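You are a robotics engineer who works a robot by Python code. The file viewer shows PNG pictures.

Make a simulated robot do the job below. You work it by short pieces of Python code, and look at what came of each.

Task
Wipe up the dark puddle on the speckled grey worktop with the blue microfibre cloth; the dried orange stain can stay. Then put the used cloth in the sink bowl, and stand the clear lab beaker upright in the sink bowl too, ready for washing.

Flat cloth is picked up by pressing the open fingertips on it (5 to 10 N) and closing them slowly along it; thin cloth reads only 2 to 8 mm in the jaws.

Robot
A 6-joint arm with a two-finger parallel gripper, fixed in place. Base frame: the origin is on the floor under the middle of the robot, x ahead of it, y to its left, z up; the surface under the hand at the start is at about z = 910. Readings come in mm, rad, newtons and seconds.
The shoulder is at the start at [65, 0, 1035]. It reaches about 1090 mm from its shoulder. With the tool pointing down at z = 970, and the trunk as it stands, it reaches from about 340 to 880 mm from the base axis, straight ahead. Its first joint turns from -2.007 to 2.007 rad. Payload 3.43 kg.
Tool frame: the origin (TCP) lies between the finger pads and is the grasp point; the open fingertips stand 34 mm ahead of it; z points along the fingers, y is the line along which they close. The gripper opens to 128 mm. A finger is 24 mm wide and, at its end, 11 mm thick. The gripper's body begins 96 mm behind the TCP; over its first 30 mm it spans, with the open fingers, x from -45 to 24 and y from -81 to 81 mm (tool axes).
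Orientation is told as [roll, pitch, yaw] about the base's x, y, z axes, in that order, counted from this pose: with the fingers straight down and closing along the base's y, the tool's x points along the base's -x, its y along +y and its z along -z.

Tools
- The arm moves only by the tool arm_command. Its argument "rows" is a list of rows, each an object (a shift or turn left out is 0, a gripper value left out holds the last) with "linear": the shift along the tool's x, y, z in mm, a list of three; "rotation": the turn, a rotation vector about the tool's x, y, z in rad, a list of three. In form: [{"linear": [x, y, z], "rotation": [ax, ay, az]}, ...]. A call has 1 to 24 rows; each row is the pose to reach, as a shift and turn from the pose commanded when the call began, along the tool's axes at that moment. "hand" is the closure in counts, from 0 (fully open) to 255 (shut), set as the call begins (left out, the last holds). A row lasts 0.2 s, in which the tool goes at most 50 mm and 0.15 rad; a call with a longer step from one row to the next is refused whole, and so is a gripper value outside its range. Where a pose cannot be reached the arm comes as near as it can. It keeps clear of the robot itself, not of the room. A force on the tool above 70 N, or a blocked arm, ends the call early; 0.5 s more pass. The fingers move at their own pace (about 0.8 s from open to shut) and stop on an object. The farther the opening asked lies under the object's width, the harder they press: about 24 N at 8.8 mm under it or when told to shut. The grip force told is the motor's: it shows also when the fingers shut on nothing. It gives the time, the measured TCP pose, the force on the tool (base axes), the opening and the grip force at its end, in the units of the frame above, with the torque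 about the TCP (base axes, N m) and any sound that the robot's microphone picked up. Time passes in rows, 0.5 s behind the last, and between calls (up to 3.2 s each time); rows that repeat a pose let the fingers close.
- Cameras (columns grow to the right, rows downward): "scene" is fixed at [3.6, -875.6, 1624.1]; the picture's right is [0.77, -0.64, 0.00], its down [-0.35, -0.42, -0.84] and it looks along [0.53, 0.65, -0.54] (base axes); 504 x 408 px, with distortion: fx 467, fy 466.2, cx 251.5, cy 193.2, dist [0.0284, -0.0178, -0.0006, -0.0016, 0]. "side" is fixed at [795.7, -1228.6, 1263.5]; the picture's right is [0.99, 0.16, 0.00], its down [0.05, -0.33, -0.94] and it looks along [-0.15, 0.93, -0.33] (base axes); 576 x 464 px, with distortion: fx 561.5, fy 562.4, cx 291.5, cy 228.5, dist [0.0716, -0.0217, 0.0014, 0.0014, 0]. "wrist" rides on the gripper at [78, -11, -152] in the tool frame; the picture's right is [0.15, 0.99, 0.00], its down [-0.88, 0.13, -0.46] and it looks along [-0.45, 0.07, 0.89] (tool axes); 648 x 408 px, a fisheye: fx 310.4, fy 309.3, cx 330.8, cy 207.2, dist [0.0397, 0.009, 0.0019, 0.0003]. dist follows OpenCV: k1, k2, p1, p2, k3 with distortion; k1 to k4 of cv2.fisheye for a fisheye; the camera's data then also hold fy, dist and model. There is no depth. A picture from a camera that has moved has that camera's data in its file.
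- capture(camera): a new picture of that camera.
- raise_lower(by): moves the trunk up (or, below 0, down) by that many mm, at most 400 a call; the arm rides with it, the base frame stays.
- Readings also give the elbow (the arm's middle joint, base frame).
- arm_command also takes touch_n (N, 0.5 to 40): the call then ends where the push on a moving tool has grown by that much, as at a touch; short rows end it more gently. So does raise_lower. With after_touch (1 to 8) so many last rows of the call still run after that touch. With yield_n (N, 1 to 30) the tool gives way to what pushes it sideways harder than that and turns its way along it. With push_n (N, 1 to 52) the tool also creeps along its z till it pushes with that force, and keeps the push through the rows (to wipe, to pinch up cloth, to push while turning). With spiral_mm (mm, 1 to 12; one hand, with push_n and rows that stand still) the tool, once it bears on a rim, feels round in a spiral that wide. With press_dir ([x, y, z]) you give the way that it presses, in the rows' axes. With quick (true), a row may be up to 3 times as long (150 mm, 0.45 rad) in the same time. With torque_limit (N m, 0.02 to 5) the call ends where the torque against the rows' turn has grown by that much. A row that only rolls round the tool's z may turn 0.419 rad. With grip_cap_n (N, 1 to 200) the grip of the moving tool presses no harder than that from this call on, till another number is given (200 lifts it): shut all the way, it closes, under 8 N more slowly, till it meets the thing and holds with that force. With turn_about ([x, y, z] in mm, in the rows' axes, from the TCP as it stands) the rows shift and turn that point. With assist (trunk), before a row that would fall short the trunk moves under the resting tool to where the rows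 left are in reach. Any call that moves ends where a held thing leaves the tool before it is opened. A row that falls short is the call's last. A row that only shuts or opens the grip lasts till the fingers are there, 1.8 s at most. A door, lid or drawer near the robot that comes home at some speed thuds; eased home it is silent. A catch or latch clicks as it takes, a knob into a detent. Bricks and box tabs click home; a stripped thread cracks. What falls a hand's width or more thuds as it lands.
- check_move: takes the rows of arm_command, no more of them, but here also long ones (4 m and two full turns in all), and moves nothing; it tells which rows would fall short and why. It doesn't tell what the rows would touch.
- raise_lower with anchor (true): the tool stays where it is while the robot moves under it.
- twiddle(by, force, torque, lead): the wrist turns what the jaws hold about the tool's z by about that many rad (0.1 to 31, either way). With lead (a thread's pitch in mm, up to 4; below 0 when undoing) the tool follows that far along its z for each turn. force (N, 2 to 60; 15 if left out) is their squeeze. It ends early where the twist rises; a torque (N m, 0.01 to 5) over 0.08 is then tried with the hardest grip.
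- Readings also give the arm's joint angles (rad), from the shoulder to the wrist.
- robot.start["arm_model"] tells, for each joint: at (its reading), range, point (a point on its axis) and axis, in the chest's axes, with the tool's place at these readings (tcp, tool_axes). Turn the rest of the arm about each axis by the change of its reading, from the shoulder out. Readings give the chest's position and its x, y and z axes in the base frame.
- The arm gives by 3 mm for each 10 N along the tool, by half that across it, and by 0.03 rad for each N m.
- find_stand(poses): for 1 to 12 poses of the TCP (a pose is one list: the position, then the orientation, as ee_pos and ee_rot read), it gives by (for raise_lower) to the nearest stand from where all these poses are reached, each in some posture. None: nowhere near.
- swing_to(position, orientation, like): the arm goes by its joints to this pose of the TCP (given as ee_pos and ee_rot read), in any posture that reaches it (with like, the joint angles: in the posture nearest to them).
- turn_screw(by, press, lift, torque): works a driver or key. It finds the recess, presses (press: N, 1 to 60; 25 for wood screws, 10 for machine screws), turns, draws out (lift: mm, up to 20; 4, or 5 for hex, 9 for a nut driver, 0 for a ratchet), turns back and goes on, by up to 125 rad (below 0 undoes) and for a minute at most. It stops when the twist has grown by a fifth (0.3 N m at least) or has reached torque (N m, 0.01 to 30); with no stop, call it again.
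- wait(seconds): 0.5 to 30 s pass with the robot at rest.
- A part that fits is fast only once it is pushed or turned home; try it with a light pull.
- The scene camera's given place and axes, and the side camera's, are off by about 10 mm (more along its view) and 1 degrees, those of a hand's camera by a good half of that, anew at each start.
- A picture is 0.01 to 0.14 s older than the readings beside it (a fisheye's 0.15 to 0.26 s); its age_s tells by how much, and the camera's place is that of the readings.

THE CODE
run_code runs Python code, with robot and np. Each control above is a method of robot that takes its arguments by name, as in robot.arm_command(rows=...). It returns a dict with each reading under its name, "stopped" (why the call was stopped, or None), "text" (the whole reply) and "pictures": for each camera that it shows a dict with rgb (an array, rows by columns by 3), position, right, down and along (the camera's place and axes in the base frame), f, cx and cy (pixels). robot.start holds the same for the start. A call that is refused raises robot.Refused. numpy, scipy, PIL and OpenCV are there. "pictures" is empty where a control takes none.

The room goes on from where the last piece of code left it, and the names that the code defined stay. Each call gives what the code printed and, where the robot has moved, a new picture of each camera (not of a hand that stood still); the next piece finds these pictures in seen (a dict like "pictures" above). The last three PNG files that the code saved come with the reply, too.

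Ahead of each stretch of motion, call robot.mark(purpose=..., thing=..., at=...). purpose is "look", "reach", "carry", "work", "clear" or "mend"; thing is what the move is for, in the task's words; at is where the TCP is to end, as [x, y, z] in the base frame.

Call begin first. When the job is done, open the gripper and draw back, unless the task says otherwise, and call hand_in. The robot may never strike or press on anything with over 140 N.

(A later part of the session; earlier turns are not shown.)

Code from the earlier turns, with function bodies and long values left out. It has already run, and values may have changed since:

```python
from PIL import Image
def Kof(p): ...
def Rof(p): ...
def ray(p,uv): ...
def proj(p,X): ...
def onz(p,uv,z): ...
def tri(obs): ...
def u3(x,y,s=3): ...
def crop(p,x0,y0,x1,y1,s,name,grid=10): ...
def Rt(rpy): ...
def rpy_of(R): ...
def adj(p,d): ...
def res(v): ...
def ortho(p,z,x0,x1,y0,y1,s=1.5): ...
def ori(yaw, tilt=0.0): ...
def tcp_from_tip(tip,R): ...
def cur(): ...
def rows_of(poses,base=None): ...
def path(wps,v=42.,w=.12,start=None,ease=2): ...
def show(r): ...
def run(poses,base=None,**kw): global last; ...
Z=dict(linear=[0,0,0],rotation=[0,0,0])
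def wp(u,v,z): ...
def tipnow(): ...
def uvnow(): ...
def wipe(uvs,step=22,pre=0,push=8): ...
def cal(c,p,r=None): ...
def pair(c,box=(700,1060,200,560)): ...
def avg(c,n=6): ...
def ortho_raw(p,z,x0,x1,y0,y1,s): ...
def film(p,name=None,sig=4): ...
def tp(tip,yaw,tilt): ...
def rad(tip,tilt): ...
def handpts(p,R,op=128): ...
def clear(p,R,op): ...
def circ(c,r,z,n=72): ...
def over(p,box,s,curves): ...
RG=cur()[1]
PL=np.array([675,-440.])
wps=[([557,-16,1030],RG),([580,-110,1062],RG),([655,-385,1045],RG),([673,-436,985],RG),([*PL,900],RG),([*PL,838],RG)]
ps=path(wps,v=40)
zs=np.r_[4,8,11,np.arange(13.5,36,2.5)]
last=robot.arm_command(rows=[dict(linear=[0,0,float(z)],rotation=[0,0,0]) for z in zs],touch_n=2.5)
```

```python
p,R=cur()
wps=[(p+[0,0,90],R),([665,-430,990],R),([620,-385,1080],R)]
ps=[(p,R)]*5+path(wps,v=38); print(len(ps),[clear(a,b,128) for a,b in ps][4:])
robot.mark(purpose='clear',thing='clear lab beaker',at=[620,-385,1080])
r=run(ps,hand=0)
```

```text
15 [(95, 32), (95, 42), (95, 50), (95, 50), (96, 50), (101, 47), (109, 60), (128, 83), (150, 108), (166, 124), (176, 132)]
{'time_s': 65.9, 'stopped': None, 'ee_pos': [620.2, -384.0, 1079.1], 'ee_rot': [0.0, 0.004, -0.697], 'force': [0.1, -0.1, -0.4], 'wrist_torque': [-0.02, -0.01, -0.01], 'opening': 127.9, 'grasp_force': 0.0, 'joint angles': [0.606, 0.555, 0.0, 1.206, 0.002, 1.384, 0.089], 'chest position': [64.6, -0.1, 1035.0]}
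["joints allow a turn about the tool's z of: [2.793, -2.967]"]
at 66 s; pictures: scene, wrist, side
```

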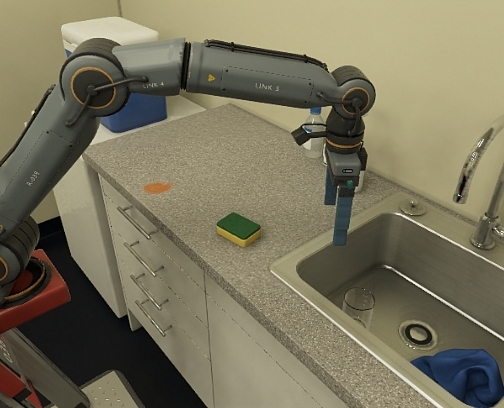

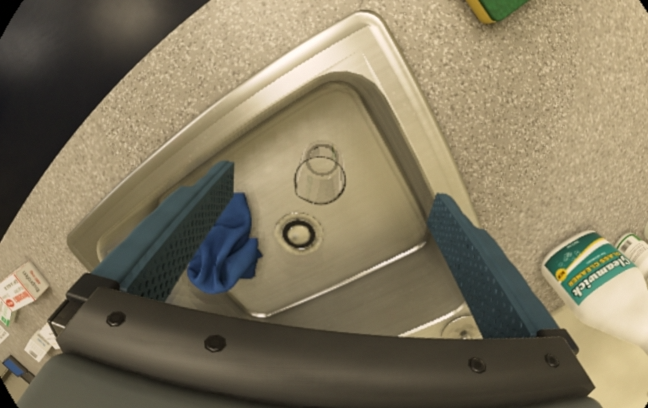

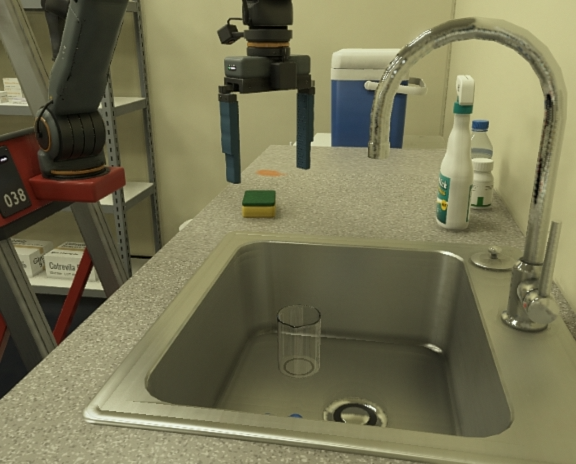

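```python
A=avg('scene');B=avg('side')
Image.fromarray(np.hstack([film(cal('scene',A),'scene'),film(cal('side',B),'side')])).save('a.png')
A8=dict(cal('scene',A)); A8['rgb']=A['rgb'].astype(np.uint8)
Image.fromarray(A8['rgb']).resize((1512,1224),Image.LANCZOS).save('b.png')
cs=[circ((675,-440),35,833,40),circ((675,-440),33,739,40)]
Image.fromarray(np.hstack([over(cal('side',B),(260,290,340,390),7,cs),over(cal('wrist',seen['wrist']),(280,125,360,225),7,cs)])).save('c.png')
```

```text
scene centre -0.005
side centre 0.008
at 66 s; pictures: a.png, b.png, c.png
```

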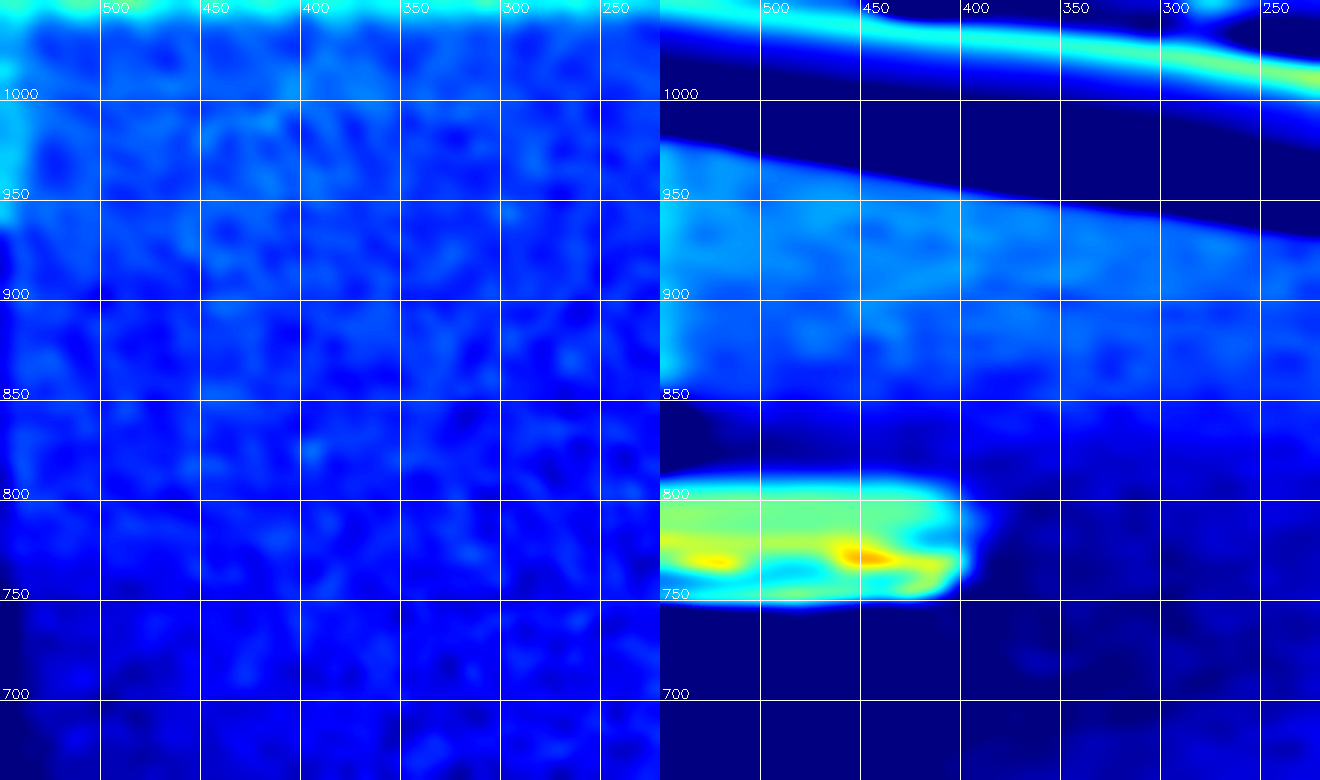

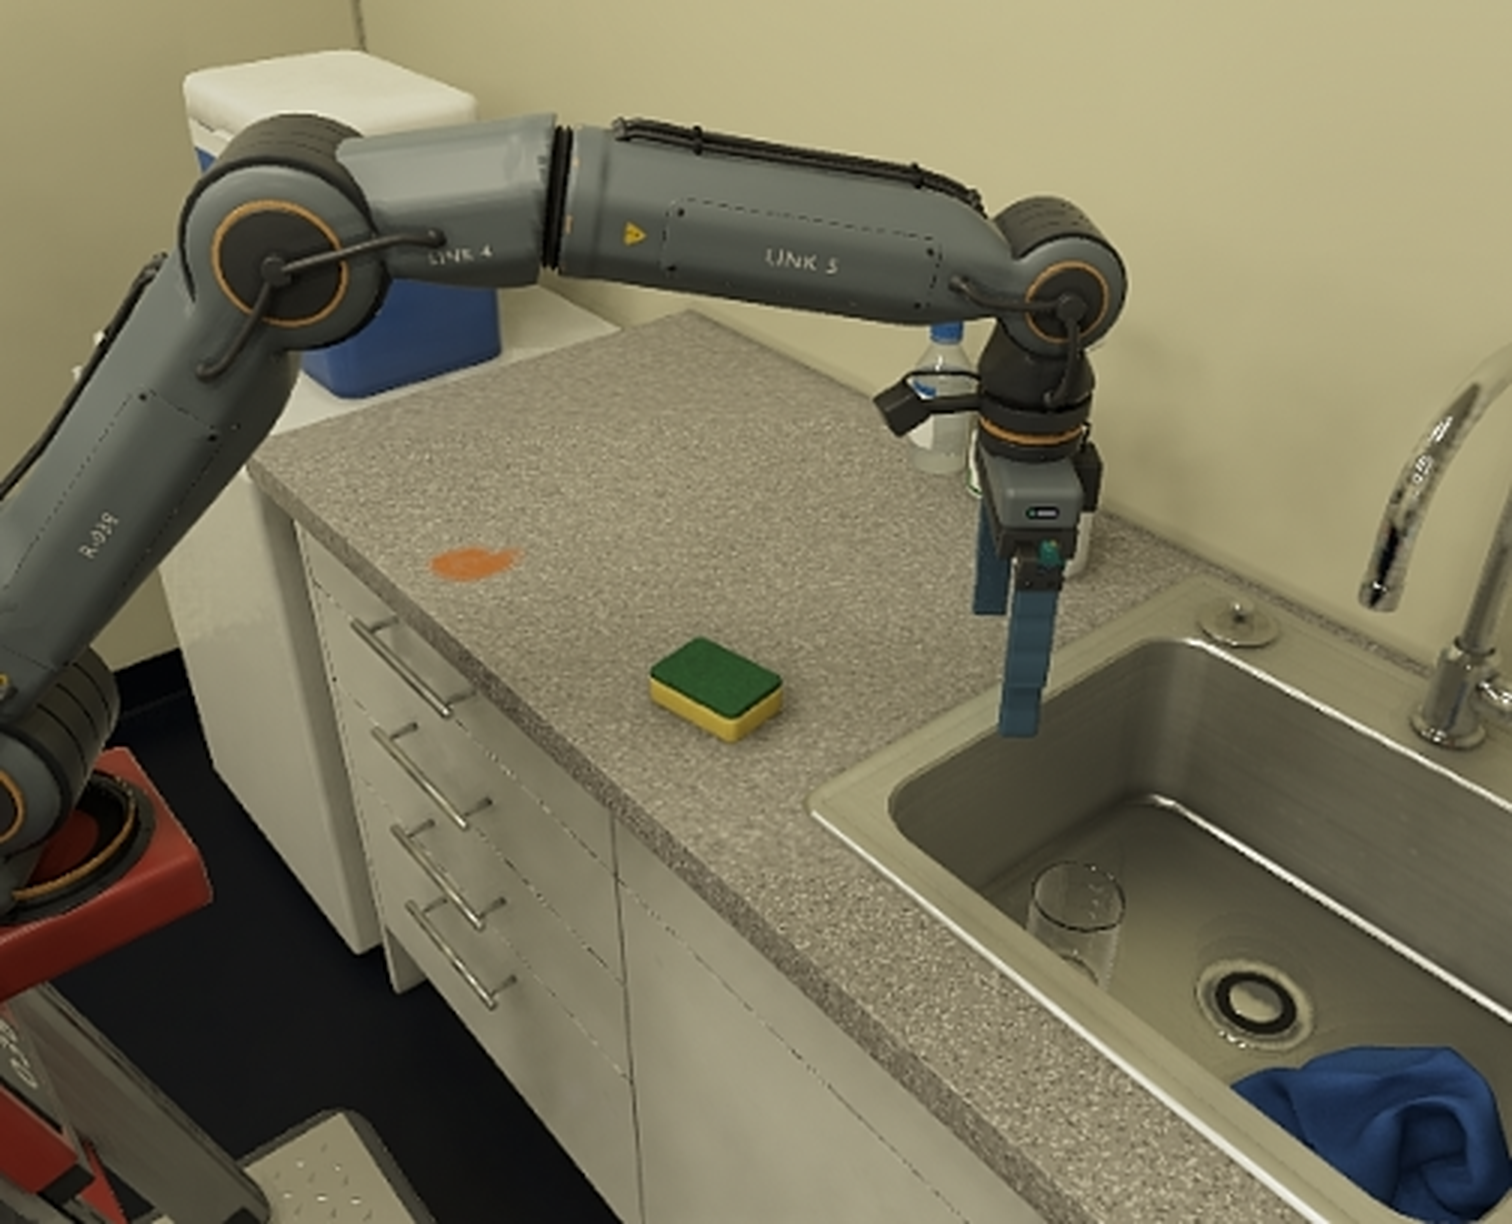

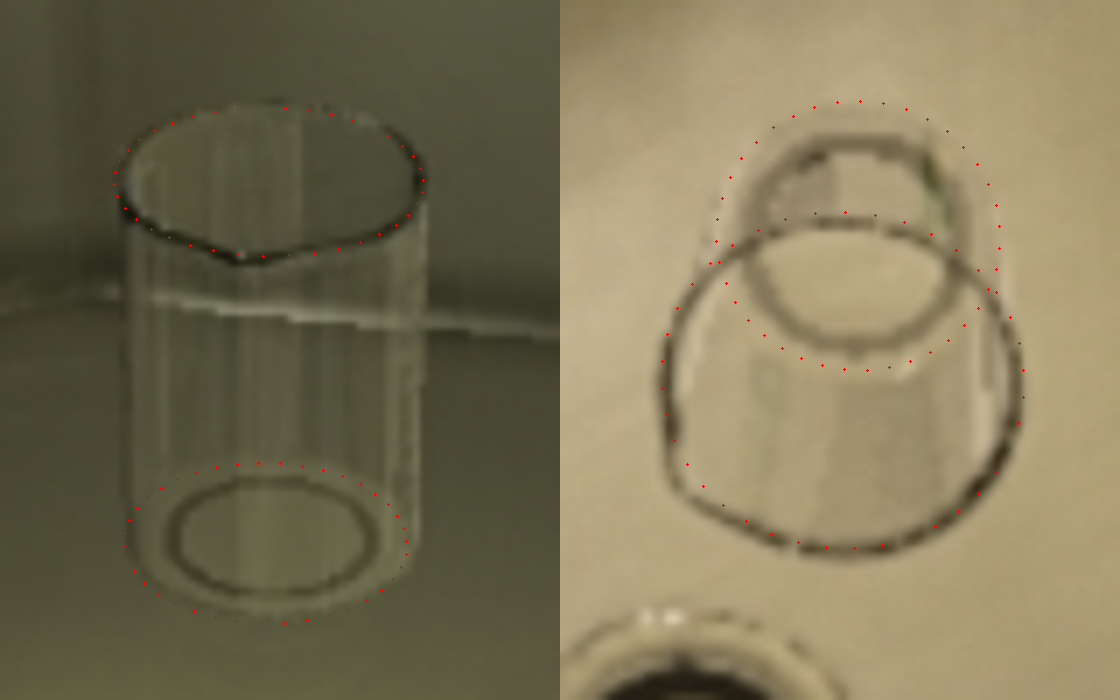

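Request:
hand_in()

```text
Handed in.
```

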